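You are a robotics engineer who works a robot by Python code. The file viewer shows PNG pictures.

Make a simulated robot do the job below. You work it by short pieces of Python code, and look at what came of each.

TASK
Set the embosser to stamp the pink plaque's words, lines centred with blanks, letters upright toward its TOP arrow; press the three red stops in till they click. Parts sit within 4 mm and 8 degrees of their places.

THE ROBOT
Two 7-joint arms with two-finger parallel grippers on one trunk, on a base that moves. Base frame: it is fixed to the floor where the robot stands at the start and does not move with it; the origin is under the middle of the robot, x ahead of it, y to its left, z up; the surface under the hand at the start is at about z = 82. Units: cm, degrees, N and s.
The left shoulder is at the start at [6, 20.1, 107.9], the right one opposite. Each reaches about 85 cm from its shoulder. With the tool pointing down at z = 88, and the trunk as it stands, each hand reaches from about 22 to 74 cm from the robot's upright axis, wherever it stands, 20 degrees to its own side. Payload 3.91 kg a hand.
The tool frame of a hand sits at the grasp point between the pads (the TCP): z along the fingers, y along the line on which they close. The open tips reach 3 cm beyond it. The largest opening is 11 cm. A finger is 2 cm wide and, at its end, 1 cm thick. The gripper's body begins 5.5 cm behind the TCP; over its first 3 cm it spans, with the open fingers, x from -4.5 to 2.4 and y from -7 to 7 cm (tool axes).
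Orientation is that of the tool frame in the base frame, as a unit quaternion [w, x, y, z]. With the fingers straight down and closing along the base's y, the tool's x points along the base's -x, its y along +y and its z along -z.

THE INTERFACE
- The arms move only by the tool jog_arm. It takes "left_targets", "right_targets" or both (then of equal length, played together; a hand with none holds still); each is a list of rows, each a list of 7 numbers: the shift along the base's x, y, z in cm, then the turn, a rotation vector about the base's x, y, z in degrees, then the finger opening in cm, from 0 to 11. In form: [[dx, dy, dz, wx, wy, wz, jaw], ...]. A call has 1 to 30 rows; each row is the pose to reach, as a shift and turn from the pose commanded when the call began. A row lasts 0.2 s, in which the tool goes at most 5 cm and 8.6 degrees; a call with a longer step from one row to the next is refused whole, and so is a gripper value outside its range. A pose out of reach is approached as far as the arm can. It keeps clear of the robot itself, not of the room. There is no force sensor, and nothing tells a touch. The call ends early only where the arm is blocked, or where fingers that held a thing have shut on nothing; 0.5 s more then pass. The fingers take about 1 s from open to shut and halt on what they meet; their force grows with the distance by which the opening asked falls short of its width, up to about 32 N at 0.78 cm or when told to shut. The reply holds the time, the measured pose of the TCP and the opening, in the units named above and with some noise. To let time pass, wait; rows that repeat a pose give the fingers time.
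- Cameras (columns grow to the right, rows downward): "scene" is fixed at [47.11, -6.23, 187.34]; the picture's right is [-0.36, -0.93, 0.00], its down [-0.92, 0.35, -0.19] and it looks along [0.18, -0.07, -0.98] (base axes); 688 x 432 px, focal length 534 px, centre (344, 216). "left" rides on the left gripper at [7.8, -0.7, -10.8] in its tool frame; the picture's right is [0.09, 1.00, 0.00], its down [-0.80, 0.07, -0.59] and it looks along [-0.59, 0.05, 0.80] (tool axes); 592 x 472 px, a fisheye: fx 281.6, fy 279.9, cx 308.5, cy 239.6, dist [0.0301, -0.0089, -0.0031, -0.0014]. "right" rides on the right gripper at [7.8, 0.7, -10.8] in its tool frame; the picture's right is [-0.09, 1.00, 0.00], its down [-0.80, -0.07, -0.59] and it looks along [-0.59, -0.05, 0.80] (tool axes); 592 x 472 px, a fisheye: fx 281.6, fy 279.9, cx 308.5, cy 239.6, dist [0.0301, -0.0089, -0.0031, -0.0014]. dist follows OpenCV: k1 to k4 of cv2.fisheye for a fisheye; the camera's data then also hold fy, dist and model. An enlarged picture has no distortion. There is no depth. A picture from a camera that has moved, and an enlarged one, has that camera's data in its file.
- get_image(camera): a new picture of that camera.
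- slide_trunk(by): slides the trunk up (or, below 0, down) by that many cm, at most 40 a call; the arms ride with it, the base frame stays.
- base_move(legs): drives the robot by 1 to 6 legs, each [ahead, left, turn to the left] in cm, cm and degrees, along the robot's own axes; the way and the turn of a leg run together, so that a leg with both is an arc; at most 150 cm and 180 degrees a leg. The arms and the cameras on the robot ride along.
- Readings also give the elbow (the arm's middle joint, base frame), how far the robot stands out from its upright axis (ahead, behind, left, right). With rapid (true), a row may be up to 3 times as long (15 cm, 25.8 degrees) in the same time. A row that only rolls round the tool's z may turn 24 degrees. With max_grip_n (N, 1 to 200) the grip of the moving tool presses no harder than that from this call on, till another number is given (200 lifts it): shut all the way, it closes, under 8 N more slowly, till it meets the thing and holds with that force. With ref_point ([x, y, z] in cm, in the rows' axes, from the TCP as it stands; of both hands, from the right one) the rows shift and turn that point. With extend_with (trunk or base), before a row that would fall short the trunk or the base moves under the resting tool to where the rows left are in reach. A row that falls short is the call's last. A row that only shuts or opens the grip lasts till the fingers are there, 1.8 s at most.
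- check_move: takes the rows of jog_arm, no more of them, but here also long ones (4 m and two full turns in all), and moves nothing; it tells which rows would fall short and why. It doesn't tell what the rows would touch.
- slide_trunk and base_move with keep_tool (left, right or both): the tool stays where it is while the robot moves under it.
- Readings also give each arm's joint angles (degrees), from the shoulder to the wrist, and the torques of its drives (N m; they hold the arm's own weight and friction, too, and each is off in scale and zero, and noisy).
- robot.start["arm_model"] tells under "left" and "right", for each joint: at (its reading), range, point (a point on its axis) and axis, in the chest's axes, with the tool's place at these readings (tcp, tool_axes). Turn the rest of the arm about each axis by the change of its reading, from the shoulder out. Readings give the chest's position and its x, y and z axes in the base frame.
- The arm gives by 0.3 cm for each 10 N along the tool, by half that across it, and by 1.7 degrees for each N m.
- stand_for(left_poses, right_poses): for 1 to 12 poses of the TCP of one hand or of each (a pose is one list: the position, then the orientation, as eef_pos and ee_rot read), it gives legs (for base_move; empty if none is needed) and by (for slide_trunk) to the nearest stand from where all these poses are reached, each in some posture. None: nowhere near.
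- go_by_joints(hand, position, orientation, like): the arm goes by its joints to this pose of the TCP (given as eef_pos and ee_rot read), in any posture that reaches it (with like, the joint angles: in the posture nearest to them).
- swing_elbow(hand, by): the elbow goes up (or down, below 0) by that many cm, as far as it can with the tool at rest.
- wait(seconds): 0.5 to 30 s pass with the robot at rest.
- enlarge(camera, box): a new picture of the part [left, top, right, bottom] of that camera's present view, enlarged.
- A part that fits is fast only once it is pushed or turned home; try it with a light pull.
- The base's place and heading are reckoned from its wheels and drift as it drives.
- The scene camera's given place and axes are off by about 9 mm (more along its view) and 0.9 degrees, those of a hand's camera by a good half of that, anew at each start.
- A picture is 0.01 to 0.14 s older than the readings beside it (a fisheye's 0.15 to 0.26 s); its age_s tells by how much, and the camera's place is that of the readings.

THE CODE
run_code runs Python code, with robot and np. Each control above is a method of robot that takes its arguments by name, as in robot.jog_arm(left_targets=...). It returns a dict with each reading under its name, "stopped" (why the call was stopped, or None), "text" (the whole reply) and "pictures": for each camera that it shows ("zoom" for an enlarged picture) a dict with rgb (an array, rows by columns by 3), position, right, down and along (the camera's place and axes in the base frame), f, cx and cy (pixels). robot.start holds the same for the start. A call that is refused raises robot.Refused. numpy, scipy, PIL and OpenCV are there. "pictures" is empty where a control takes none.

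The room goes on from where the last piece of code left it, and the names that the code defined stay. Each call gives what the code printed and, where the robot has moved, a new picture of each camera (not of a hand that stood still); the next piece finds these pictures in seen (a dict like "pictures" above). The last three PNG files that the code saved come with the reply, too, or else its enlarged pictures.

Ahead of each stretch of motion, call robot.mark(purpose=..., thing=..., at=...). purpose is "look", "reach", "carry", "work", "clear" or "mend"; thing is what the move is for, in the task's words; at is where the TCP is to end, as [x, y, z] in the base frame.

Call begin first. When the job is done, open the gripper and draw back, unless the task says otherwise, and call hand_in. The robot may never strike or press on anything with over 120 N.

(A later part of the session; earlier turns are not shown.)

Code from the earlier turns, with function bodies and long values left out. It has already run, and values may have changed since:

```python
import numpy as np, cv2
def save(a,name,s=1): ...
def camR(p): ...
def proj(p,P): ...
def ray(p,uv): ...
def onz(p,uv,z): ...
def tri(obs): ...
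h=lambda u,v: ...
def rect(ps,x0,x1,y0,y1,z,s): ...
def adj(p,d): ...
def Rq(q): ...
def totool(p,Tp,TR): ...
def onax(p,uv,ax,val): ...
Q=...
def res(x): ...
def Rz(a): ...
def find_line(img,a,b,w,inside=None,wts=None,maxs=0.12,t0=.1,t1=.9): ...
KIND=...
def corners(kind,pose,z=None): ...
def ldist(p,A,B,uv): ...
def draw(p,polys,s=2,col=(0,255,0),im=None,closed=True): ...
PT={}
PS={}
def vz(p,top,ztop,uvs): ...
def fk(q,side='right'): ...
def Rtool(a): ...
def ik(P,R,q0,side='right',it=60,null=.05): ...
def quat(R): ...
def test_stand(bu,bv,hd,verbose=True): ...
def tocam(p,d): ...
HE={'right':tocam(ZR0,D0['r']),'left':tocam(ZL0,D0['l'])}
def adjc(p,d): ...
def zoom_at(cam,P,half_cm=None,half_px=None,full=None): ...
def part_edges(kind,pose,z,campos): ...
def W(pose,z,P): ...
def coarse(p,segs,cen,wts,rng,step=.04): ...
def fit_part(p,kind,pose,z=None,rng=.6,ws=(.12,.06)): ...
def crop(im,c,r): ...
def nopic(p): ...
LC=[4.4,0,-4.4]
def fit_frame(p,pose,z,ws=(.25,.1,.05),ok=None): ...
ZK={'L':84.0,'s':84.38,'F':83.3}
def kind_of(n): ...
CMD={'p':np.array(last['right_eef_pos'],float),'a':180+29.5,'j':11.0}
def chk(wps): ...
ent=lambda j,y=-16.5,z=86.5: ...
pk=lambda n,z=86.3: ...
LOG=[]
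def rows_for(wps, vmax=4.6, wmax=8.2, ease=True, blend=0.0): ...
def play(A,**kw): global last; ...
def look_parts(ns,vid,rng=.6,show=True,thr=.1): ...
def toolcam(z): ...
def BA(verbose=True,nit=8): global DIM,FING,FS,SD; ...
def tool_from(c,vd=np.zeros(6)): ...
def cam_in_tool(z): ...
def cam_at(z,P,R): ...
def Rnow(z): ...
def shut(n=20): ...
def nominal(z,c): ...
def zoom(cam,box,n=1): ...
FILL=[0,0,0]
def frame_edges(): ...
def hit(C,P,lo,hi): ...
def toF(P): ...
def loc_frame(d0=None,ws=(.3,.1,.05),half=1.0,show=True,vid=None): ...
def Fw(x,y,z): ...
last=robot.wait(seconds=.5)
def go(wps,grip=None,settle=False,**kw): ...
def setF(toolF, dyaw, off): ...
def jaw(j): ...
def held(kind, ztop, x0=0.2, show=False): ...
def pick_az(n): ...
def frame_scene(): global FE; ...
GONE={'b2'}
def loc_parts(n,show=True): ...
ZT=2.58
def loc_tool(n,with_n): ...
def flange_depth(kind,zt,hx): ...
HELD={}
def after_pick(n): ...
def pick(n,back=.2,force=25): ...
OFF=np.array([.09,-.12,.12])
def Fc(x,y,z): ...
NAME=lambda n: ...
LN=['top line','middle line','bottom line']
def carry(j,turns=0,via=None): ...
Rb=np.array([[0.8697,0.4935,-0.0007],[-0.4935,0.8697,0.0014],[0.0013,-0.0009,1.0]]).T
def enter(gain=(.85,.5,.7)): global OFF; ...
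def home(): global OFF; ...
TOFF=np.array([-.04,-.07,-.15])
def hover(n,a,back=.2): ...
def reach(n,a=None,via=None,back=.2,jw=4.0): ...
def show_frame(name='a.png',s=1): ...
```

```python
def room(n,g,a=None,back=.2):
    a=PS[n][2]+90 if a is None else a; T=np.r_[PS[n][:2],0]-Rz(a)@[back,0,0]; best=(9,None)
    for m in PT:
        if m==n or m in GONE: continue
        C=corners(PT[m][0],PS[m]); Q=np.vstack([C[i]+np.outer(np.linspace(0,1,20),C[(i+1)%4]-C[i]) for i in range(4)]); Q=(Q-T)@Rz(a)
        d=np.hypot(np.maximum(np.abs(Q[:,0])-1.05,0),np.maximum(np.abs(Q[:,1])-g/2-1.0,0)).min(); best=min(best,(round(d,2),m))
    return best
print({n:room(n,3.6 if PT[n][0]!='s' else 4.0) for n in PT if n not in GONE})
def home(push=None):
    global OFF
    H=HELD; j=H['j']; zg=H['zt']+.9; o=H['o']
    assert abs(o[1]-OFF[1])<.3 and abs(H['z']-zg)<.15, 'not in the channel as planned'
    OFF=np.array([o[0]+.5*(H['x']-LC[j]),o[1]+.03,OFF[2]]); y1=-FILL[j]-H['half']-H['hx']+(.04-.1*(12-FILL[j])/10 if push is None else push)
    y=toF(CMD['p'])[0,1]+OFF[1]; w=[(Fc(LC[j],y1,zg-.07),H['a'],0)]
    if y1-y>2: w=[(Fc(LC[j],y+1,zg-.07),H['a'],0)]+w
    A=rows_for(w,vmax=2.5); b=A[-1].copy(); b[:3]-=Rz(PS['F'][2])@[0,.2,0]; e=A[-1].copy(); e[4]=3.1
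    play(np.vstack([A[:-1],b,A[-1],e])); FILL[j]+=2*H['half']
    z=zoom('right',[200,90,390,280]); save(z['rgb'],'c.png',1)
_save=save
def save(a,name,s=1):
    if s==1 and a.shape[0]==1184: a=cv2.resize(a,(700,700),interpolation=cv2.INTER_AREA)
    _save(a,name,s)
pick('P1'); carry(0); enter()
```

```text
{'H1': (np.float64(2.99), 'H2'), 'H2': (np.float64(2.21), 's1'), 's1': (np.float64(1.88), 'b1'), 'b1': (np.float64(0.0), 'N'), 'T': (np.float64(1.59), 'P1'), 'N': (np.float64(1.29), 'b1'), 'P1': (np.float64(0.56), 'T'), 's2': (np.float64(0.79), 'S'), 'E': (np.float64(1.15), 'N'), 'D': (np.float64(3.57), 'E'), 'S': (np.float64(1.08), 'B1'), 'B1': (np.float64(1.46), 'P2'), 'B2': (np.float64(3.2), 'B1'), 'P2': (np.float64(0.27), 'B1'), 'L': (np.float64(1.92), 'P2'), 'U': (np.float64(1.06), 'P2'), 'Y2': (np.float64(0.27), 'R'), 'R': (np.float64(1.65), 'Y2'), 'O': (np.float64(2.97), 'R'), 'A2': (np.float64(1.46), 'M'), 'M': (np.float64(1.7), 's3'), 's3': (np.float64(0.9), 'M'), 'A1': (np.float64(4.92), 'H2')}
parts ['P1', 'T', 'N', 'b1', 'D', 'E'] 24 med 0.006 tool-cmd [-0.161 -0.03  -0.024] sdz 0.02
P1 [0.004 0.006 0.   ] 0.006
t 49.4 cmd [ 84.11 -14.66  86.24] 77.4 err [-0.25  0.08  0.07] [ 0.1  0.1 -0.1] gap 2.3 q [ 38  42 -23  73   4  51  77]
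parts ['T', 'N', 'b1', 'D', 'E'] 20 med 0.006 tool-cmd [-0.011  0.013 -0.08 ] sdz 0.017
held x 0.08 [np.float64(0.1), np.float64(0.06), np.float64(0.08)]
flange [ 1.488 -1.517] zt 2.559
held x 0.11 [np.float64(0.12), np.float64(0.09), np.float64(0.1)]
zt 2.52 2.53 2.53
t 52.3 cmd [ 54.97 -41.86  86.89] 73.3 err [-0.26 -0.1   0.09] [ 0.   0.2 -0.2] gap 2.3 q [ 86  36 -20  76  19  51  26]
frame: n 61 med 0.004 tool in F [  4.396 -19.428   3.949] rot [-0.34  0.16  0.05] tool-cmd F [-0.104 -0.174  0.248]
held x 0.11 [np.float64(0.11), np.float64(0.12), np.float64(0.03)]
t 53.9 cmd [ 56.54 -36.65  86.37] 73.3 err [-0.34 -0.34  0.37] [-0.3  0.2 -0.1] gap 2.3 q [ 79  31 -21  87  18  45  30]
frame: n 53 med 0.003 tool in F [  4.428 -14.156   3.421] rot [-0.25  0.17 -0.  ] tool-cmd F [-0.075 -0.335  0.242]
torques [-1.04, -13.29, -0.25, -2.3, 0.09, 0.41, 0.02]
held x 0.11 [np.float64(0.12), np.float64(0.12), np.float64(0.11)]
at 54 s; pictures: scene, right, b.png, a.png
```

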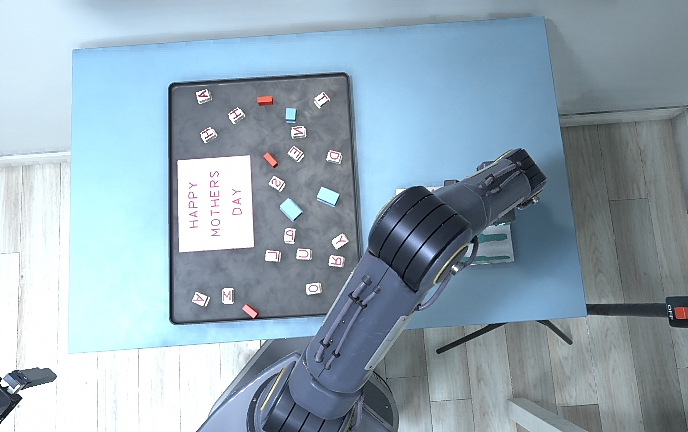

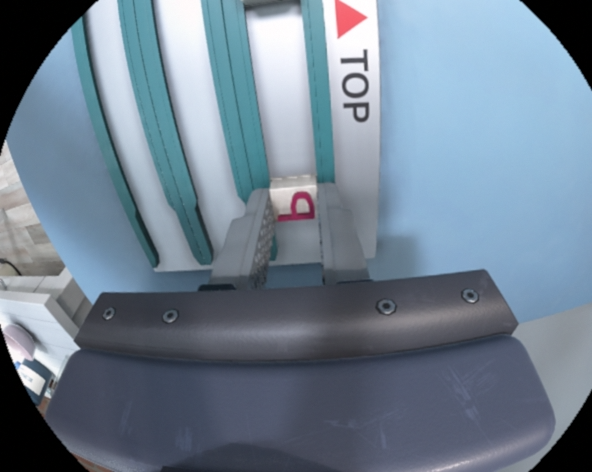

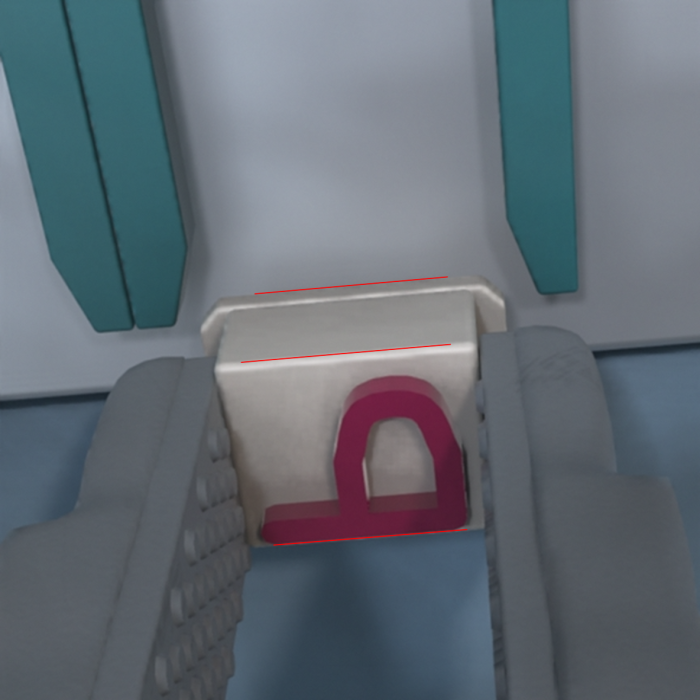

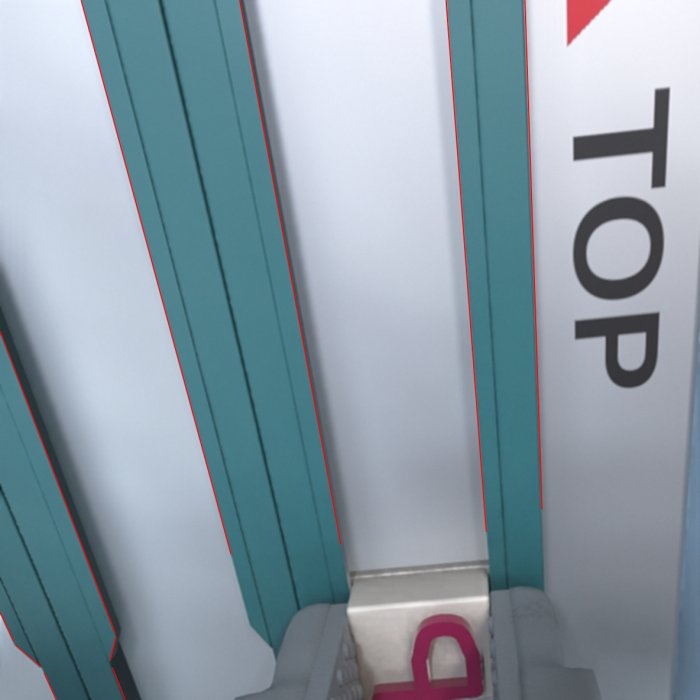

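```python
OFF[2]=.12
home(push=-.1); TOFF=np.array([-.05,.02,-.05]); reach('P2',jw=3.3); frame_scene()
pick('P2'); OFF=np.array([-.13,-.18,.12]); carry(0); enter(gain=(.8,.5,.4))
```

```text
t 56.0 cmd [ 59.06 -28.1   86.5 ] 73.3 err [-0.29  0.03  0.19] [ 0.1 -0.1 -0.2] gap 3.09 q [ 67  24 -23 102  14  36  40]
t 58.4 cmd [64.5   0.65 89.87] 63.7 err [-0.39 -0.22  0.26] [-0.2  0.1 -0.2] gap 3.36 q [ 10  15 -29 127 -19  28 124]
scene frame [0.014 0.147 0.05 ] from home [-0.123  0.435  0.501] 78 0.007
parts ['P2', 'B1', 'L', 'S', 's2', 'E'] 20 med 0.004 tool-cmd [-0.125  0.025 -0.02 ] sdz 0.018
P2 [ 0.003 -0.001  0.025] 0.004
t 60.0 cmd [64.57  0.64 86.24] 63.7 err [-0.12 -0.17  0.08] [-0.2  0.3 -0.2] gap 2.31 q [ 15  22 -27 127 -16  21 121]
parts ['B1', 'L', 'S'] 12 med 0.005 tool-cmd [ 0.038 -0.012 -0.069] sdz 0.017
held x 0.12 [np.float64(0.13), np.float64(0.11), np.float64(0.12)]
flange [ 1.45  -1.536] zt 2.647
held x 0.14 [np.float64(0.15), np.float64(0.13), np.float64(0.14)]
zt 2.53 2.62 2.55
t 63.5 cmd [ 55.02 -41.77  86.82] 73.4 err [-0.21 -0.06 -0.02] [0.3 0.  0. ] gap 2.28 q [ 84  36 -24  76  22  52  24]
frame: n 58 med 0.004 tool in F [  4.486 -19.436   3.577] rot [-0.12  0.07  0.21] tool-cmd F [-0.044 -0.126 -0.051]
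held x 0.13 [np.float64(0.14), np.float64(0.15), np.float64(0.13)]
t 64.9 cmd [ 56.51 -36.55  86.52] 73.4 err [-0.18 -0.07  0.21] [ 0.2  0.1 -0.1] gap 2.28 q [ 77  31 -25  87  21  45  28]
frame: n 49 med 0.004 tool in F [  4.421 -14.273   3.469] rot [-0.03  0.1   0.06] tool-cmd F [-0.041 -0.396  0.141]
torques [-0.59, -13.53, -0.65, -3.63, 0.24, 0.3, -0.01]
held x 0.12 [np.float64(0.13), np.float64(0.13), np.float64(0.12)]
at 65 s; pictures: scene, c.png, b.png, a.png
```

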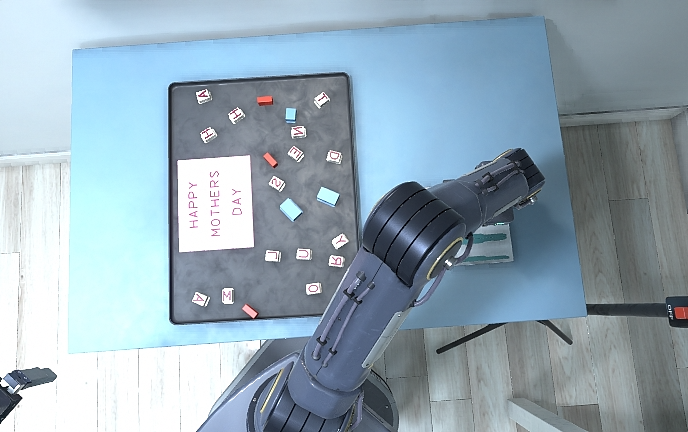

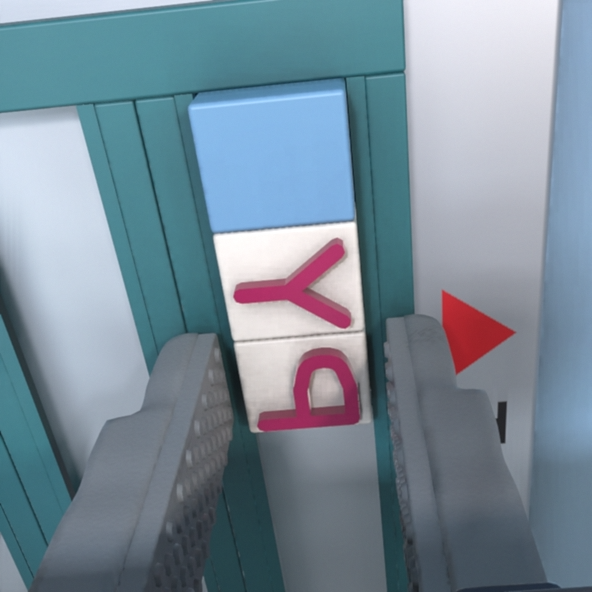

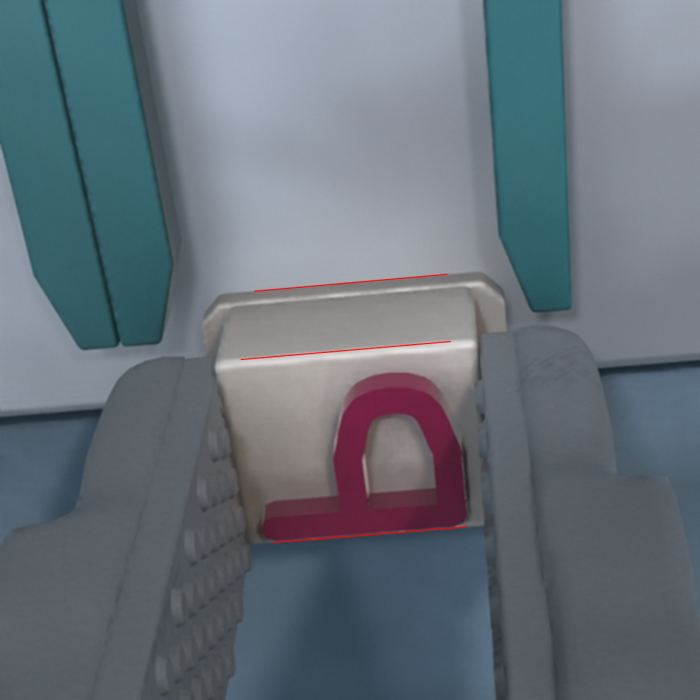

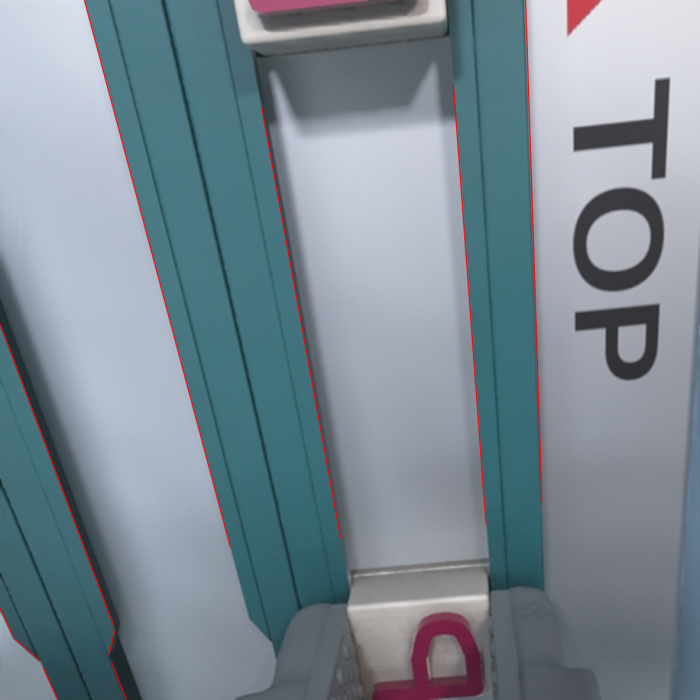

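```python
def home(push=None):
    global OFF
    H=HELD; j=H['j']; zg=H['zt']+.9; o=H['o']
    assert -.4<o[1]-OFF[1]<.3 and abs(H['z']-zg)<.15, 'not in the channel as planned'
    OFF=np.array([o[0]+.5*(H['x']-LC[j]),OFF[1],OFF[2]]); y1=-FILL[j]-H['half']-H['hx']+(.05-.1*(12-FILL[j])/10 if push is None else push)
    y=toF(CMD['p'])[0,1]+OFF[1]; w=[(Fc(LC[j],y1,zg-.07),H['a'],0)]
    if y1-y>2: w=[(Fc(LC[j],y+1,zg-.07),H['a'],0)]+w
    A=rows_for(w,vmax=2.5); b=A[-1].copy(); b[:3]-=Rz(PS['F'][2])@[0,.2,0]; e=A[-1].copy(); e[4]=3.1
    play(np.vstack([A[:-1],b,A[-1],e])); FILL[j]+=2*H['half']
    z=zoom('right',[200,90,390,280]); save(z['rgb'],'c.png',1)
    OFF=np.array([.5*(OFF[0]-.08),-.17,.1])
ZT=2.6
home(); TOFF=np.array([-.05,0,-.15]); reach('A1'); frame_scene()
pick('A1',back=.25); carry(0); enter(gain=(.8,.5,.3))
```

```text
t 66.8 cmd [ 58.46 -29.93  86.57] 73.4 err [-0.33 -0.08  0.02] [ 0.2  0.1 -0.1] gap 3.1 q [ 67  26 -26  99  18  38  35]
t 70.7 cmd [98.78  7.49 89.99] 178.7 err [-0.08 -0.07  0.25] [-0.1  0.1 -0.1] gap 3.97 q [ 25  64  -4  29 -15  78   7]
scene frame [-0.079  0.083  0.006] from home [-0.202  0.518  0.507] 76 0.007
parts ['A1', 'H2', 'H1', 's1'] 16 med 0.004 tool-cmd [-0.017  0.041  0.03 ] sdz 0.022
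A1 [ 0.008  0.007 -0.002] 0.005
t 73.4 cmd [98.81  7.46 86.21] 178.7 err [-0.21 -0.3   0.15] [ 0.   0.5 -0.2] gap 2.31 q [ 26  68  -4  29 -15  75   7]
parts ['H2'] 4 med 0.002 tool-cmd [-0.015 -0.012 -0.023] sdz 0.069
held x 0.2 [np.float64(0.21), np.float64(0.17), np.float64(0.12)]
flange [ 1.498 -1.526] zt 2.489
held x 0.23 [np.float64(0.25), np.float64(0.21), np.float64(0.22)]
zt 2.55 2.46 2.53
t 77.8 cmd [ 54.84 -41.76  86.83] 73.4 err [-0.25 -0.01  0.19] [0.2 0.1 0.2] gap 2.31 q [ 84  36 -22  77  21  52  25]
frame: n 60 med 0.004 tool in F [  4.255 -19.489   3.762] rot [-0.21  0.17  0.26] tool-cmd F [-0.2   -0.079  0.128]
held x 0.22 [np.float64(0.24), np.float64(0.22), np.float64(0.13)]
t 79.2 cmd [ 56.5  -36.61  86.45] 73.4 err [-0.21  0.01  0.29] [-0.   0.3  0.1] gap 2.31 q [ 78  31 -23  88  19  45  29]
frame: n 46 med 0.005 tool in F [  4.464 -14.248   3.405] rot [-0.13  0.26  0.1 ] tool-cmd F [-0.107 -0.252  0.149]
torques [-1.16, -13.76, 0.15, -2.72, 0.39, 0.26, -0.08]
held x 0.25 [np.float64(0.25), np.float64(0.26), np.float64(0.24)]
at 79 s; pictures: scene, c.png, b.png, a.png
```

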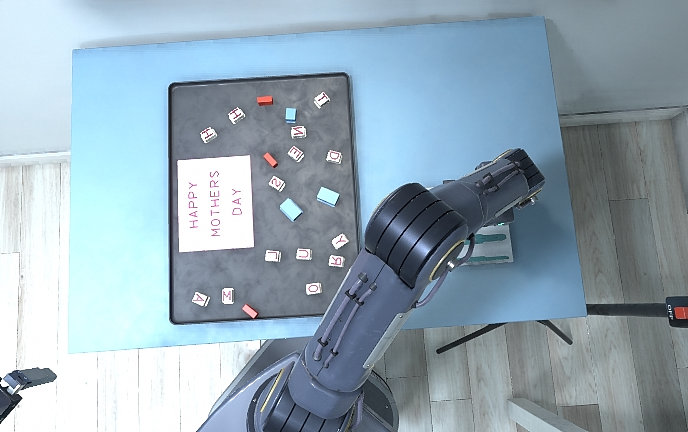

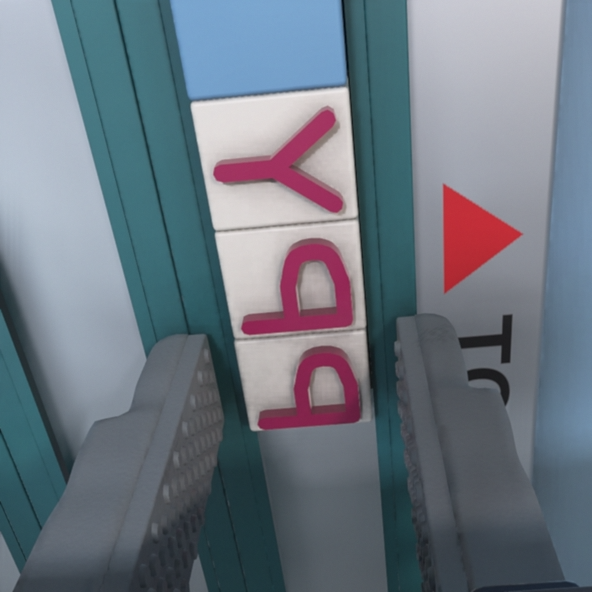

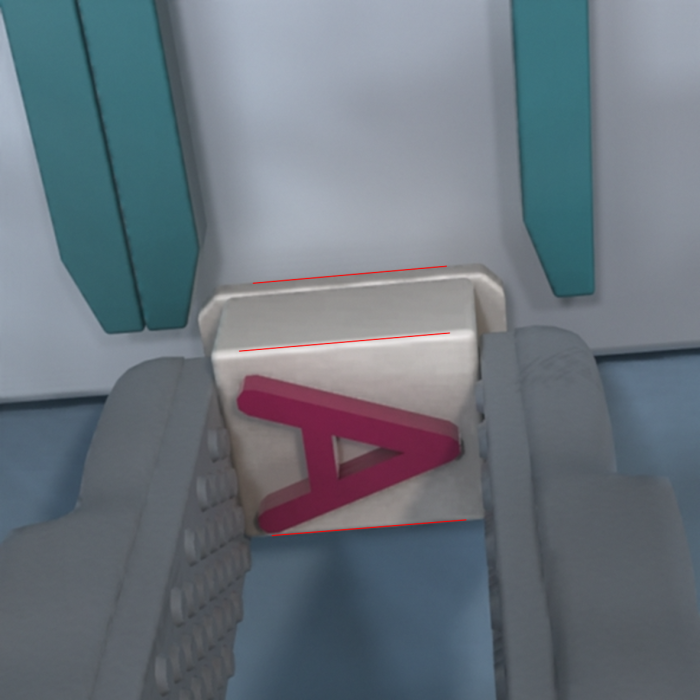

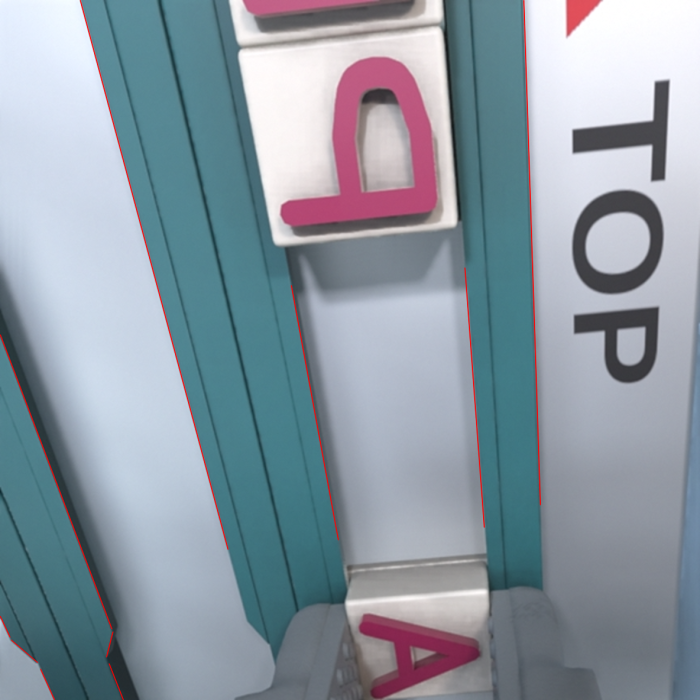

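```python
ZT=2.63
home(); TOFF=np.array([-.02,0,-.05]); reach('H1',a=193); frame_scene()
pick('H1',back=.25); carry(0); enter(gain=(.6,.5,.3))
Q=(corners('L',PS['N'])-np.r_[PS['b1'][:2],0])@Rz(PS['b1'][2]); print(Q)
```

```text
t 80.9 cmd [ 57.81 -31.91  86.49] 73.4 err [-0.19 -0.    0.04] [0.2 0.3 0.2] gap 3.09 q [ 71  27 -24  96  18  40  33]
t 85.3 cmd [90.47  9.33 89.92] 193.0 err [-0.35  0.06  0.22] [-0.   0.2 -0.1] gap 4.0 q [ 23  47  -1  66 -21  61   2]
scene frame [0.004 0.017 0.098] from home [-0.198  0.536  0.605] 74 0.006
parts ['H1', 'H2', 's1'] 12 med 0.004 tool-cmd [-0.168 -0.006  0.006] sdz 0.038
H1 [-0.002  0.002  0.001] 0.005
t 87.6 cmd [90.67  9.34 86.26] 193.0 err [-0.16 -0.02  0.14] [-0.2  0.3 -0.1] gap 2.31 q [ 24  51  -1  65 -21  57   2]
parts ['H2'] 4 med 0.002 tool-cmd [-0.021 -0.057 -0.035] sdz 0.079
held x 0.33 [np.float64(0.34), np.float64(0.31), np.float64(0.25)]
flange [ 1.492 -1.506] zt 2.639
held x 0.34 [np.float64(0.35), np.float64(0.32), np.float64(0.32)]
zt 2.59 2.61 2.61
t 91.6 cmd [ 54.87 -41.86  86.91] 73.5 err [-0.32 -0.18  0.2 ] [-0.4 -0.  -0.2] gap 2.31 q [ 84  35 -22  76  21  51  25]
frame: n 64 med 0.004 tool in F [  4.439 -19.651   4.421] rot [-0.27  0.07  0.26] tool-cmd F [-0.039 -0.131  0.708]
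held x 0.34 [np.float64(0.34), np.float64(0.36), np.float64(0.26)]
Traceback (most recent call last):
  File "code48", line 4, in <module>
    pick('H1',back=.25); carry(0); enter(gain=(.6,.5,.3))
                                   ~~~~~^^^^^^^^^^^^^^^^^
  File "code43", line 11, in enter
    assert abs(hx-H['hx'])<.08 and np.abs(o-OFF).max()<.45 and abs(rv[2])<1
           ^^^^^^^^^^^^^^^^^^^^^^^^^^^^^^^^^^^^^^^^^^^^^^^^^^^^^^^^^^^^^^^^
AssertionError
at 92 s; pictures: scene, right, c.png, b.png
```

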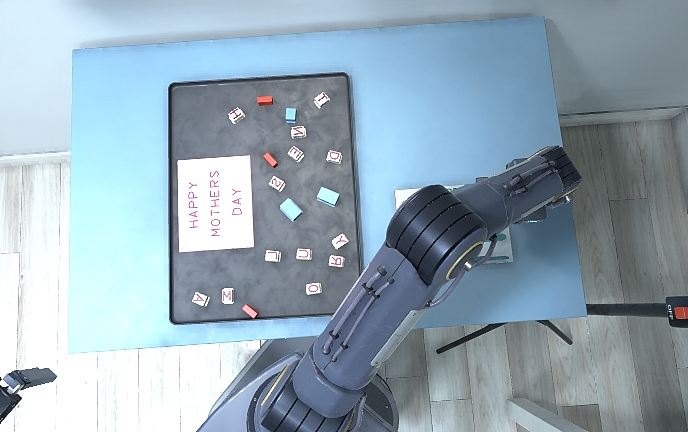

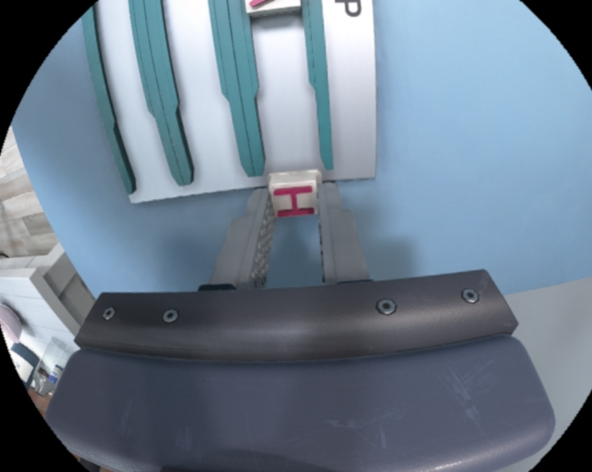

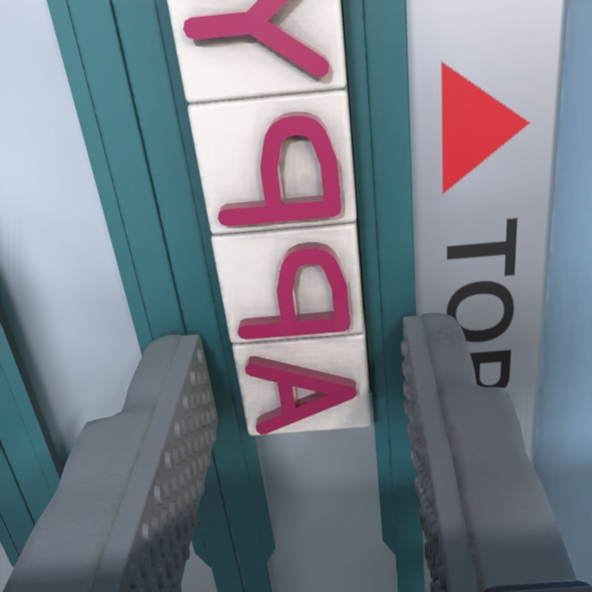

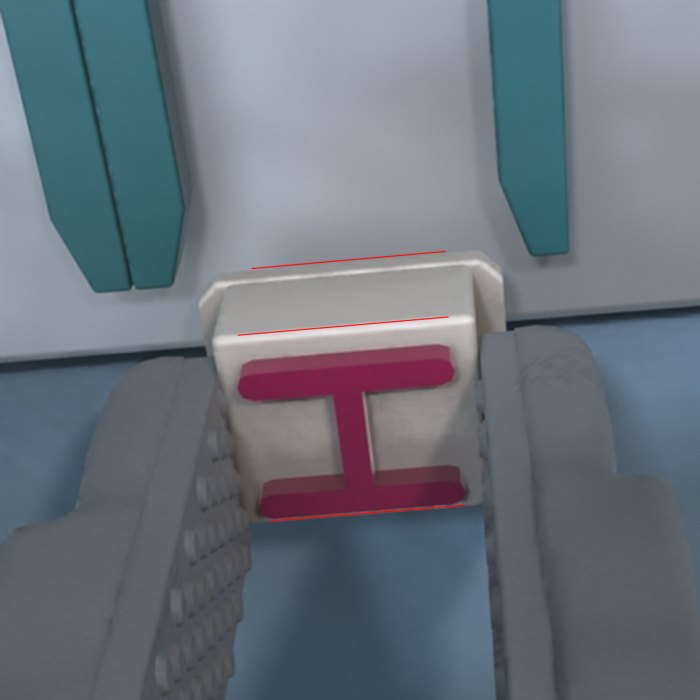

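```python
def enter(gain=(.65,.4,.2)):
    global OFF
    H=HELD; j=H['j']; zg=H['zt']+.9
    P,rv,pp=loc_frame(d0=Rz(PS['F'][2])@OFF,half=H['half'],ws=(.5,.25,.1,.05),show=False); o=(P-CMD['p'])@Rz(PS['F'][2])
    hx=held(H['k'],H['zt'],x0=H['hx'],show=True)
    assert abs(hx-H['hx'])<.08 and np.abs(o-OFF)[:2].max()<.45 and abs(rv[2])<1 and LOG[-1][1][2]<.4
    d=o-OFF; d[2]=np.clip(d[2],-.15,.15); OFF=OFF+d*gain
    go([(Fc(LC[j],-17.85-H['half']-hx,zg+.1),H['a'],CMD['j']),(Fc(LC[j],-16.3-H['half'],zg-.08),H['a'],CMD['j']),(Fc(LC[j],-12.9-H['half']-hx,zg-.08),H['a'],CMD['j'])],vmax=1.8,settle=True)
    P,rv,pp=loc_frame(d0=Rz(PS['F'][2])@OFF,half=H['half'],ws=(.5,.25,.1,.05)); o=(P-CMD['p'])@Rz(PS['F'][2]); print('torques',last['right_joint torques'])
    hx=held(H['k'],toF(P)[0,2]-.9,x0=H['hx']); H['hx']=hx; H['o']=o; H['z']=toF(P)[0,2]; H['rv']=rv; H['x']=toF(P)[0,0]
    return o
enter()
Q=(corners('L',PS['N'])-np.r_[PS['b1'][:2],0])@Rz(PS['b1'][2]); print(Q)
```

```text
frame: n 64 med 0.004 tool in F [  4.439 -19.649   4.421] rot [-0.28  0.08  0.26] tool-cmd F [-0.038 -0.129  0.709]
held x 0.34 [np.float64(0.34), np.float64(0.36), np.float64(0.26)]
t 93.1 cmd [ 56.39 -36.65  86.51] 73.5 err [-0.37 -0.2   0.3 ] [-0.1 -0.1 -0.1] gap 2.31 q [ 78  31 -23  87  20  45  28]
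frame: n 44 med 0.005 tool in F [  4.382 -14.339   3.551] rot [ 0.03 -0.11  0.06] tool-cmd F [-0.07  -0.252  0.238]
torques [-0.41, -14.66, -0.77, -2.95, 0.16, 0.09, 0.0]
held x 0.32 [np.float64(0.33), np.float64(0.34), np.float64(0.31)]
[[-4.812 -0.803 83.639]
 [-4.362 -3.149 83.639]
 [-2.418 -2.777 83.639]
 [-2.868 -0.43  83.639]]
at 93 s; pictures: scene, right, b.png, a.png
```

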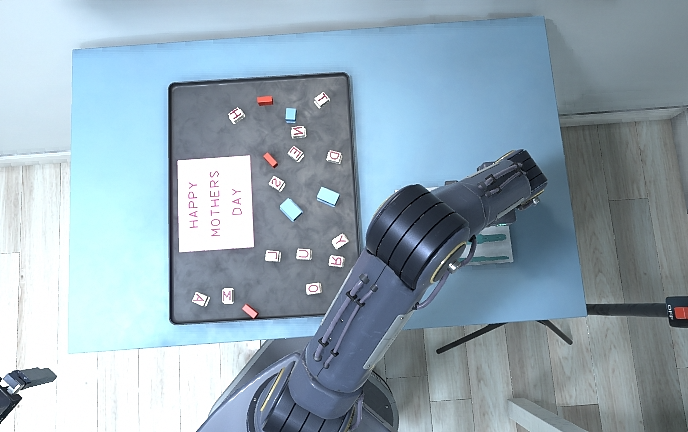

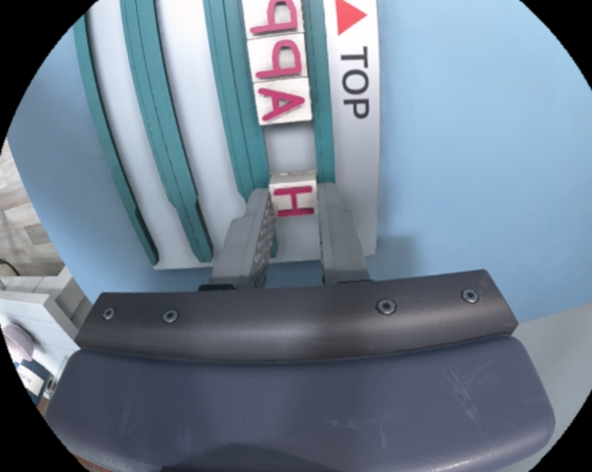

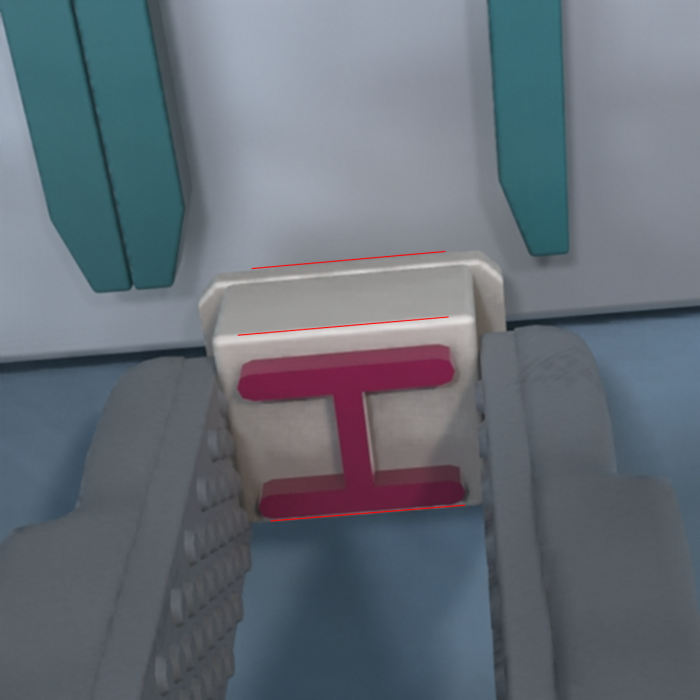

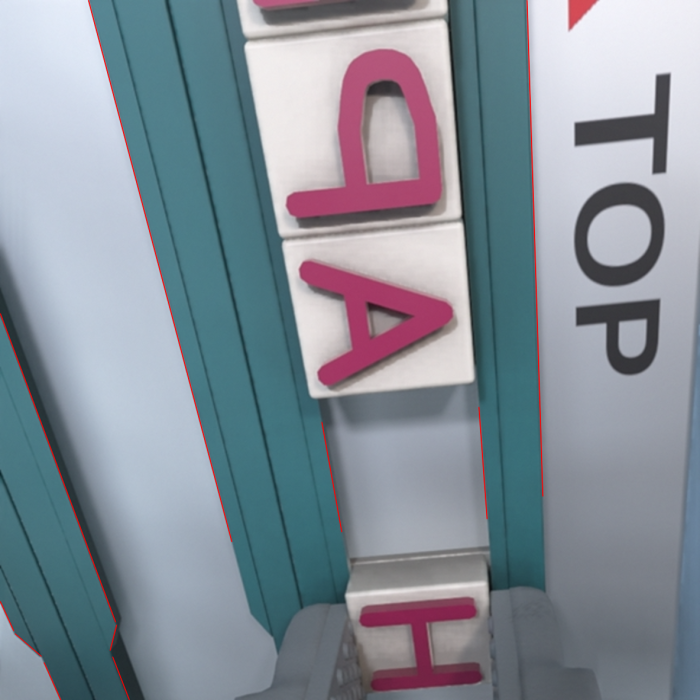

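```python
TOFF=np.array([-.01,-.02,-.06]); ZT=2.6; GRIP=1.72
def pick(n,back=.22,gain=.3):
    k=PT[n][0]; P,p,sd=loc_tool(n,True); pose,obs,e=fit_part(p,k,PS[n],rng=.2); print(n,pose-PS[n],round(e,3))
    assert np.linalg.norm((pose-PS[n])[:2])<.25 and np.abs(P-CMD['p']).max()<.6
    off=TOFF+gain*np.clip(P-CMD['p']-TOFF,-.15,.15)
    tgt=np.r_[pose[:2],KIND[k][2]+ZT]-Rz(CMD['a'])@[back,0,0]
    A=rows_for([(tgt-off,CMD['a'],CMD['j'])],vmax=2.4); e=A[-1].copy(); e[4]=GRIP
    play(np.vstack([A,e]),max_grip_n=200); GONE.add(n)
    assert abs(last['right_finger_gap']-2*KIND[k][0])<.25
    after_pick(n)
home(); reach('b1',jw=3.05); frame_scene(); pick('b1')
```

```text
t 94.7 cmd [ 57.26 -33.83  86.53] 73.5 err [-0.19 -0.11  0.06] [ 0.1 -0.1 -0.2] gap 3.09 q [ 74  28 -24  93  18  42  31]
t 97.6 cmd [87.98 -8.24 89.9 ] 65.5 err [-0.32 -0.14  0.16] [ 0.2  0.3 -0.2] gap 3.09 q [ 26  44 -29  68   7  58  96]
scene frame [-0.004  0.011 -0.077] from home [-0.202  0.546  0.528] 71 0.008
parts ['b1', 's1', 'E', 's2', 'S'] 20 med 0.006 tool-cmd [-0.094 -0.119 -0.071] sdz 0.027
b1 [-0.004  0.007 -0.109] 0.025
t 99.7 cmd [87.99 -8.22 86.3 ] 65.5 err [-0.17 -0.12  0.1 ] [ 0.1 -0.1  0. ] gap 2.32 q [ 28  47 -28  68   8  54  95]
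parts ['s1', 'E', 's2'] 12 med 0.007 tool-cmd [ 0.06  -0.066 -0.005] sdz 0.027
held x 0.19 [np.float64(0.21), np.float64(0.18), np.float64(0.11)]
flange [ 1.501 -1.486] zt 2.664
held x 0.16 [np.float64(0.18), np.float64(0.15), np.float64(0.08)]
zt 2.66 2.63 2.65
at 100 s; pictures: scene, right, c.png, b.png
```

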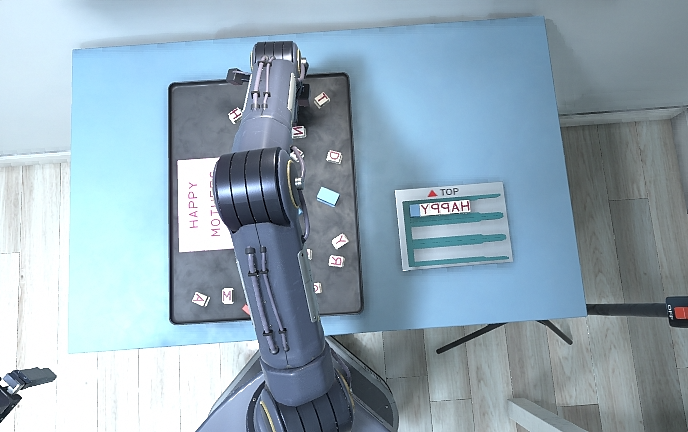

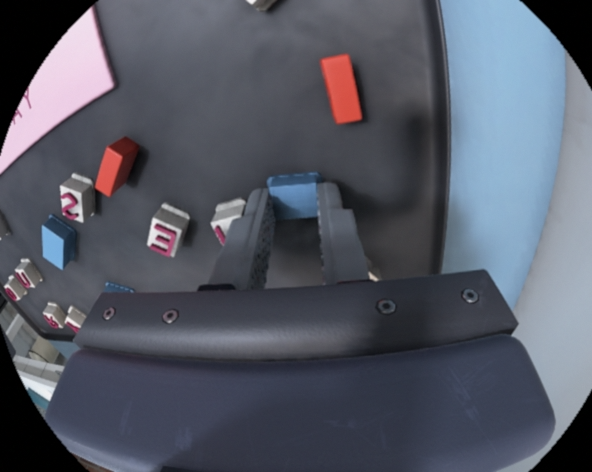

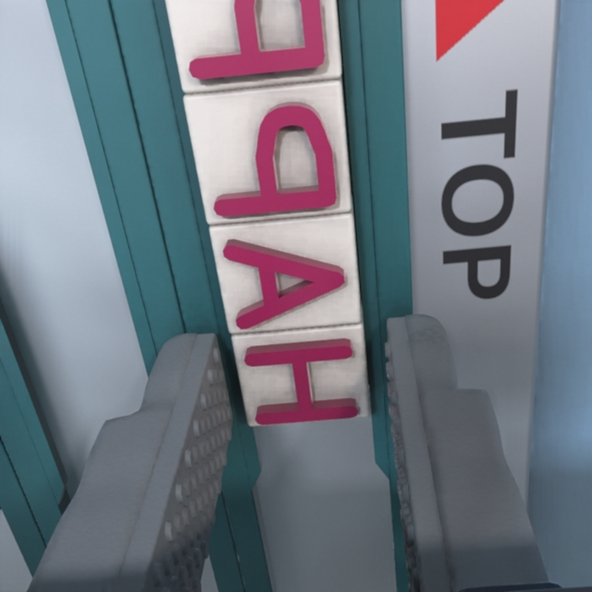

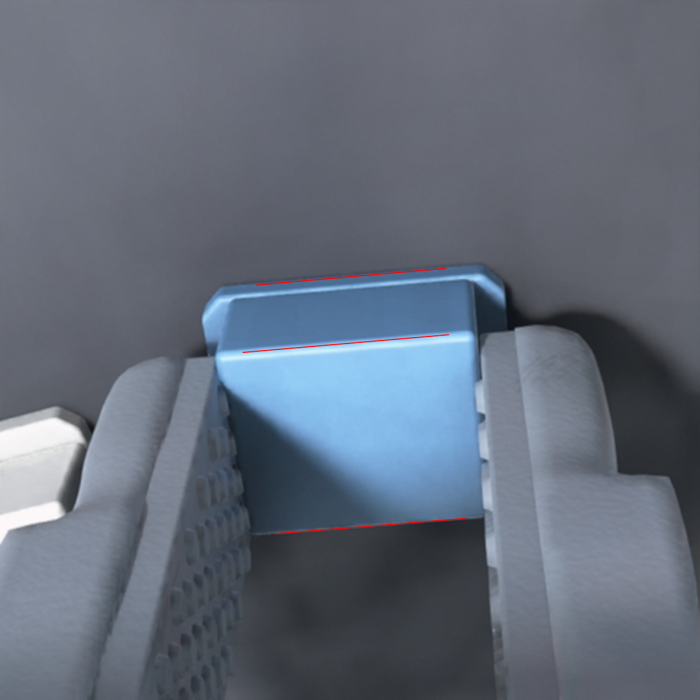

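```python
def carry(j,turns=0,via=None):
    H=HELD; zg=H['zt']+.9; y0=-18.35-H['half']-H['hx']; a=PS['F'][2]+89.95+360*turns; H.update(j=j,a=a); g=CMD['j']
    robot.mark(purpose='carry',thing=NAME(H['n'])+' into the '+LN[j],at=[float(v) for v in Fc(LC[j],-FILL[j]-H['half']-H['hx'],zg)])
    da=a-CMD['a']; up=CMD['p']+[0,0,4.0]; end=Fc(LC[j],y0,7.1)
    w=[(up,CMD['a']+np.clip(da*.08,-4,4),g)]+([(np.r_[via,end[2]],CMD['a']+da/2,g)] if via is not None else [])+[(end,a-np.clip(da*.03,-2,2),g),(Fc(LC[j],y0,zg+.7),a,g)]
    A=rows_for(w,blend=1.8); play(np.vstack([A,np.r_[Fc(LC[j],y0,zg+.36),a,g],np.r_[Fc(LC[j],y0,zg+.3),a,g]]))
def end_rows(A):
    b=A[-1].copy(); b[:3]-=Rz(PS['F'][2])@[0,.2,0]; e=A[-1].copy(); e[4]=3.05; return np.vstack([A[:-1],b,A[-1],e])
def done_slot():
    global OFF
    FILL[HELD['j']]+=2*HELD['half']; z=zoom('right',[200,90,390,280]); save(z['rgb'],'c.png',1); OFF=np.array([.5*(OFF[0]-.08),-.17,.1])
def y_end(push=None):
    H=HELD; j=H['j']; L=FILL[j]+2*H['half']; return -FILL[j]-H['half']-H['hx']+(.05-.12*(14-L)/10 if push is None else push)
def home(push=None):
    global OFF
    H=HELD; j=H['j']; zg=H['zt']+.9; o=H['o']; g=CMD['j']
    assert -.4<o[1]-OFF[1]<.3 and abs(H['z']-zg)<.15, 'not in the channel as planned'
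    OFF=np.array([o[0]+.5*(H['x']-LC[j]),OFF[1],OFF[2]]); y1=y_end(push)
    y=toF(CMD['p'])[0,1]+OFF[1]; w=[(Fc(LC[j],y1,zg-.07),H['a'],g)]
    if y1-y>2: w=[(Fc(LC[j],y+1,zg-.07),H['a'],g)]+w
    play(end_rows(rows_for(w,vmax=2.5))); done_slot()
def enter_home(push=None,gain=(.65,.4,.2)):
    global OFF
    H=HELD; j=H['j']; zg=H['zt']+.9; g=CMD['j']
    P,rv,pp=loc_frame(d0=Rz(PS['F'][2])@OFF,half=H['half'],ws=(.5,.25,.1,.05),show=False); o=(P-CMD['p'])@Rz(PS['F'][2])
    hx=held(H['k'],H['zt'],x0=H['hx'],show=True)
    assert abs(hx-H['hx'])<.08 and np.abs(o-OFF)[:2].max()<.45 and abs(rv[2])<1 and LOG[-1][1][2]<.4
    d=o-OFF; d[2]=np.clip(d[2],-.15,.15); OFF=OFF+d*gain
    play(end_rows(rows_for([(Fc(LC[j],-17.85-H['half']-hx,zg+.1),H['a'],g),(Fc(LC[j],-16.3-H['half'],zg-.08),H['a'],g),(Fc(LC[j],y_end(push),zg-.08),H['a'],g)],vmax=1.8))); done_slot()
carry(0); enter_home(push=.12); reach('S',a=127,jw=3.7); frame_scene(); z=show_frame()
```

```text
t 103.7 cmd [ 54.89 -41.68  86.94] 73.3 err [-0.25 -0.12  0.18] [-0.1 -0.1  0.2] gap 2.31 q [ 84  35 -22  77  21  52  25]
frame: n 57 med 0.004 tool in F [  4.358 -19.468   3.89 ] rot [-0.2  -0.12  0.02] tool-cmd F [-0.121 -0.128  0.144]
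held x 0.17 [np.float64(0.1), np.float64(0.17), np.float64(0.17)]
t 106.0 cmd [ 56.76 -35.5   86.57] 73.3 err [-0.07  0.02  0.07] [-0.2  0.   0. ] gap 3.02 q [ 76  30 -24  90  19  44  30]
t 108.9 cmd [75.61 -0.47 89.9 ] 127.0 err [-0.31  0.02  0.04] [ 0.1  0.2 -0.1] gap 3.73 q [ 23  26 -16 104 -14  40  56]
scene frame [0.01  0.013 0.071] from home [-0.193  0.559  0.6  ] 67 0.007
at 109 s; pictures: scene, right, b.png, c.png, a.png
```

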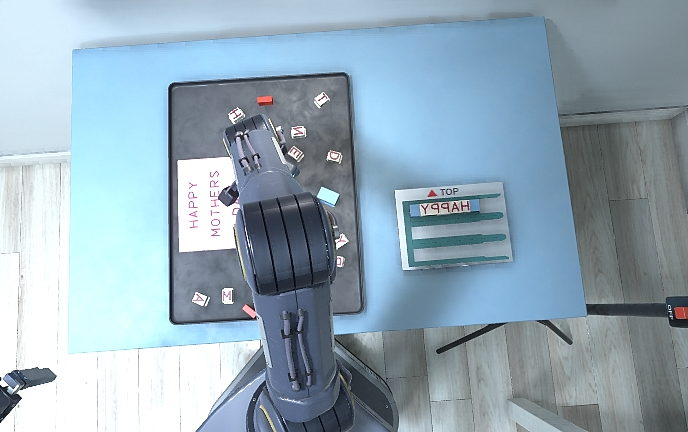

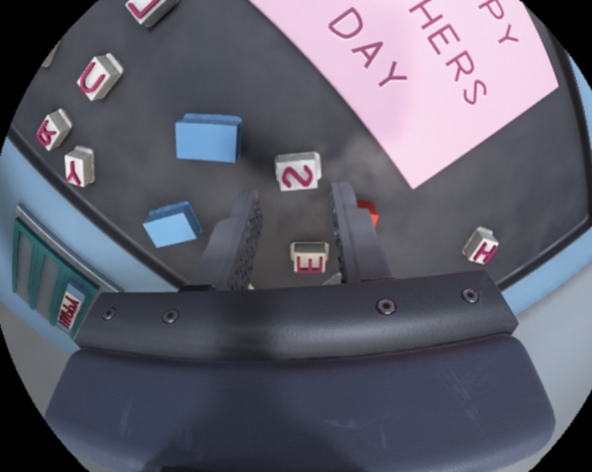

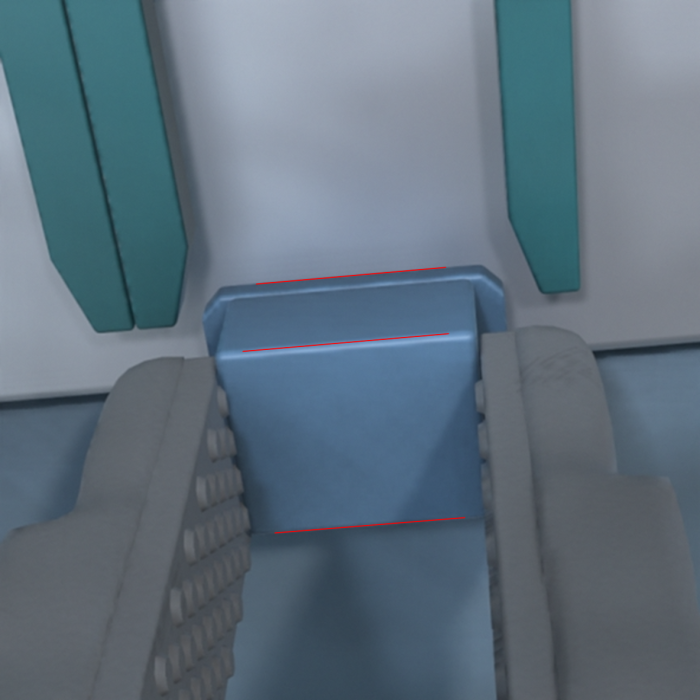

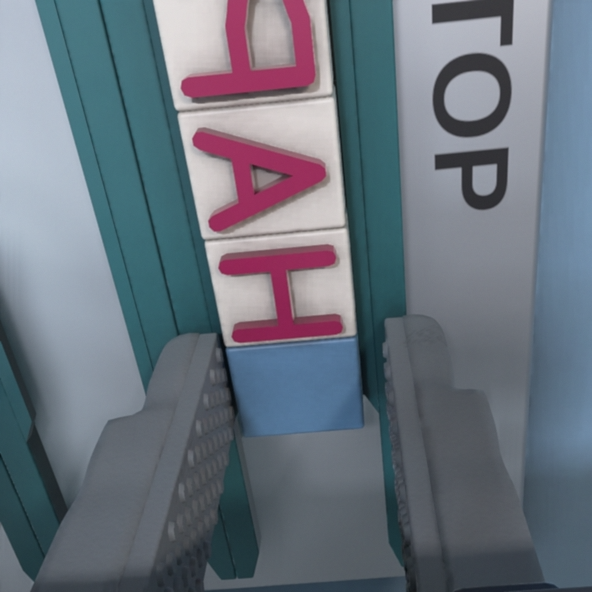

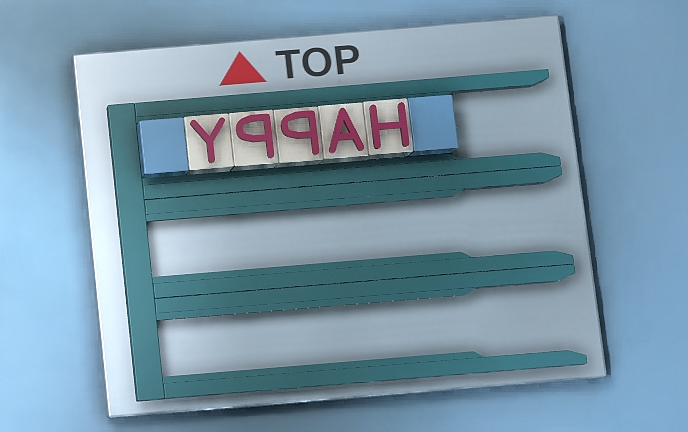

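```python
def glyph(n,p,pose,dz=.25,s=160):
    xs=np.arange(1.3,-1.3,-1/s); Y,X=np.meshgrid(xs,xs); Pw=W(pose,ZK['L'],np.c_[X.ravel(),Y.ravel(),np.full(X.size,dz)])
    uv=proj(p,Pw).reshape(X.shape+(2,)).astype(np.float32); return cv2.remap(p['rgb'],uv[...,0],uv[...,1],cv2.INTER_CUBIC)
z=zoom_at('right',corners('L',PS['S'])); p=adjc(z,HE['right']); pose,_,e=fit_part(p,'L',PS['S'],rng=.4)
g=glyph('S',p,pose); r=g[::-1,::-1]; save(np.hstack([g,r,np.dstack([g[...,1],r[...,1],r[...,1]])]),'a.png')
print(chk([(ent(1,-19.5,86.8),73),(ent(1,-1,86.6),73),(pk('R',90),-29),(pk('R'),-29),(pk('R',90),-29),(ent(1,-19.5,90),73)]))
```

```text
every row is in reach
at 109 s; pictures: scene, a.png
```

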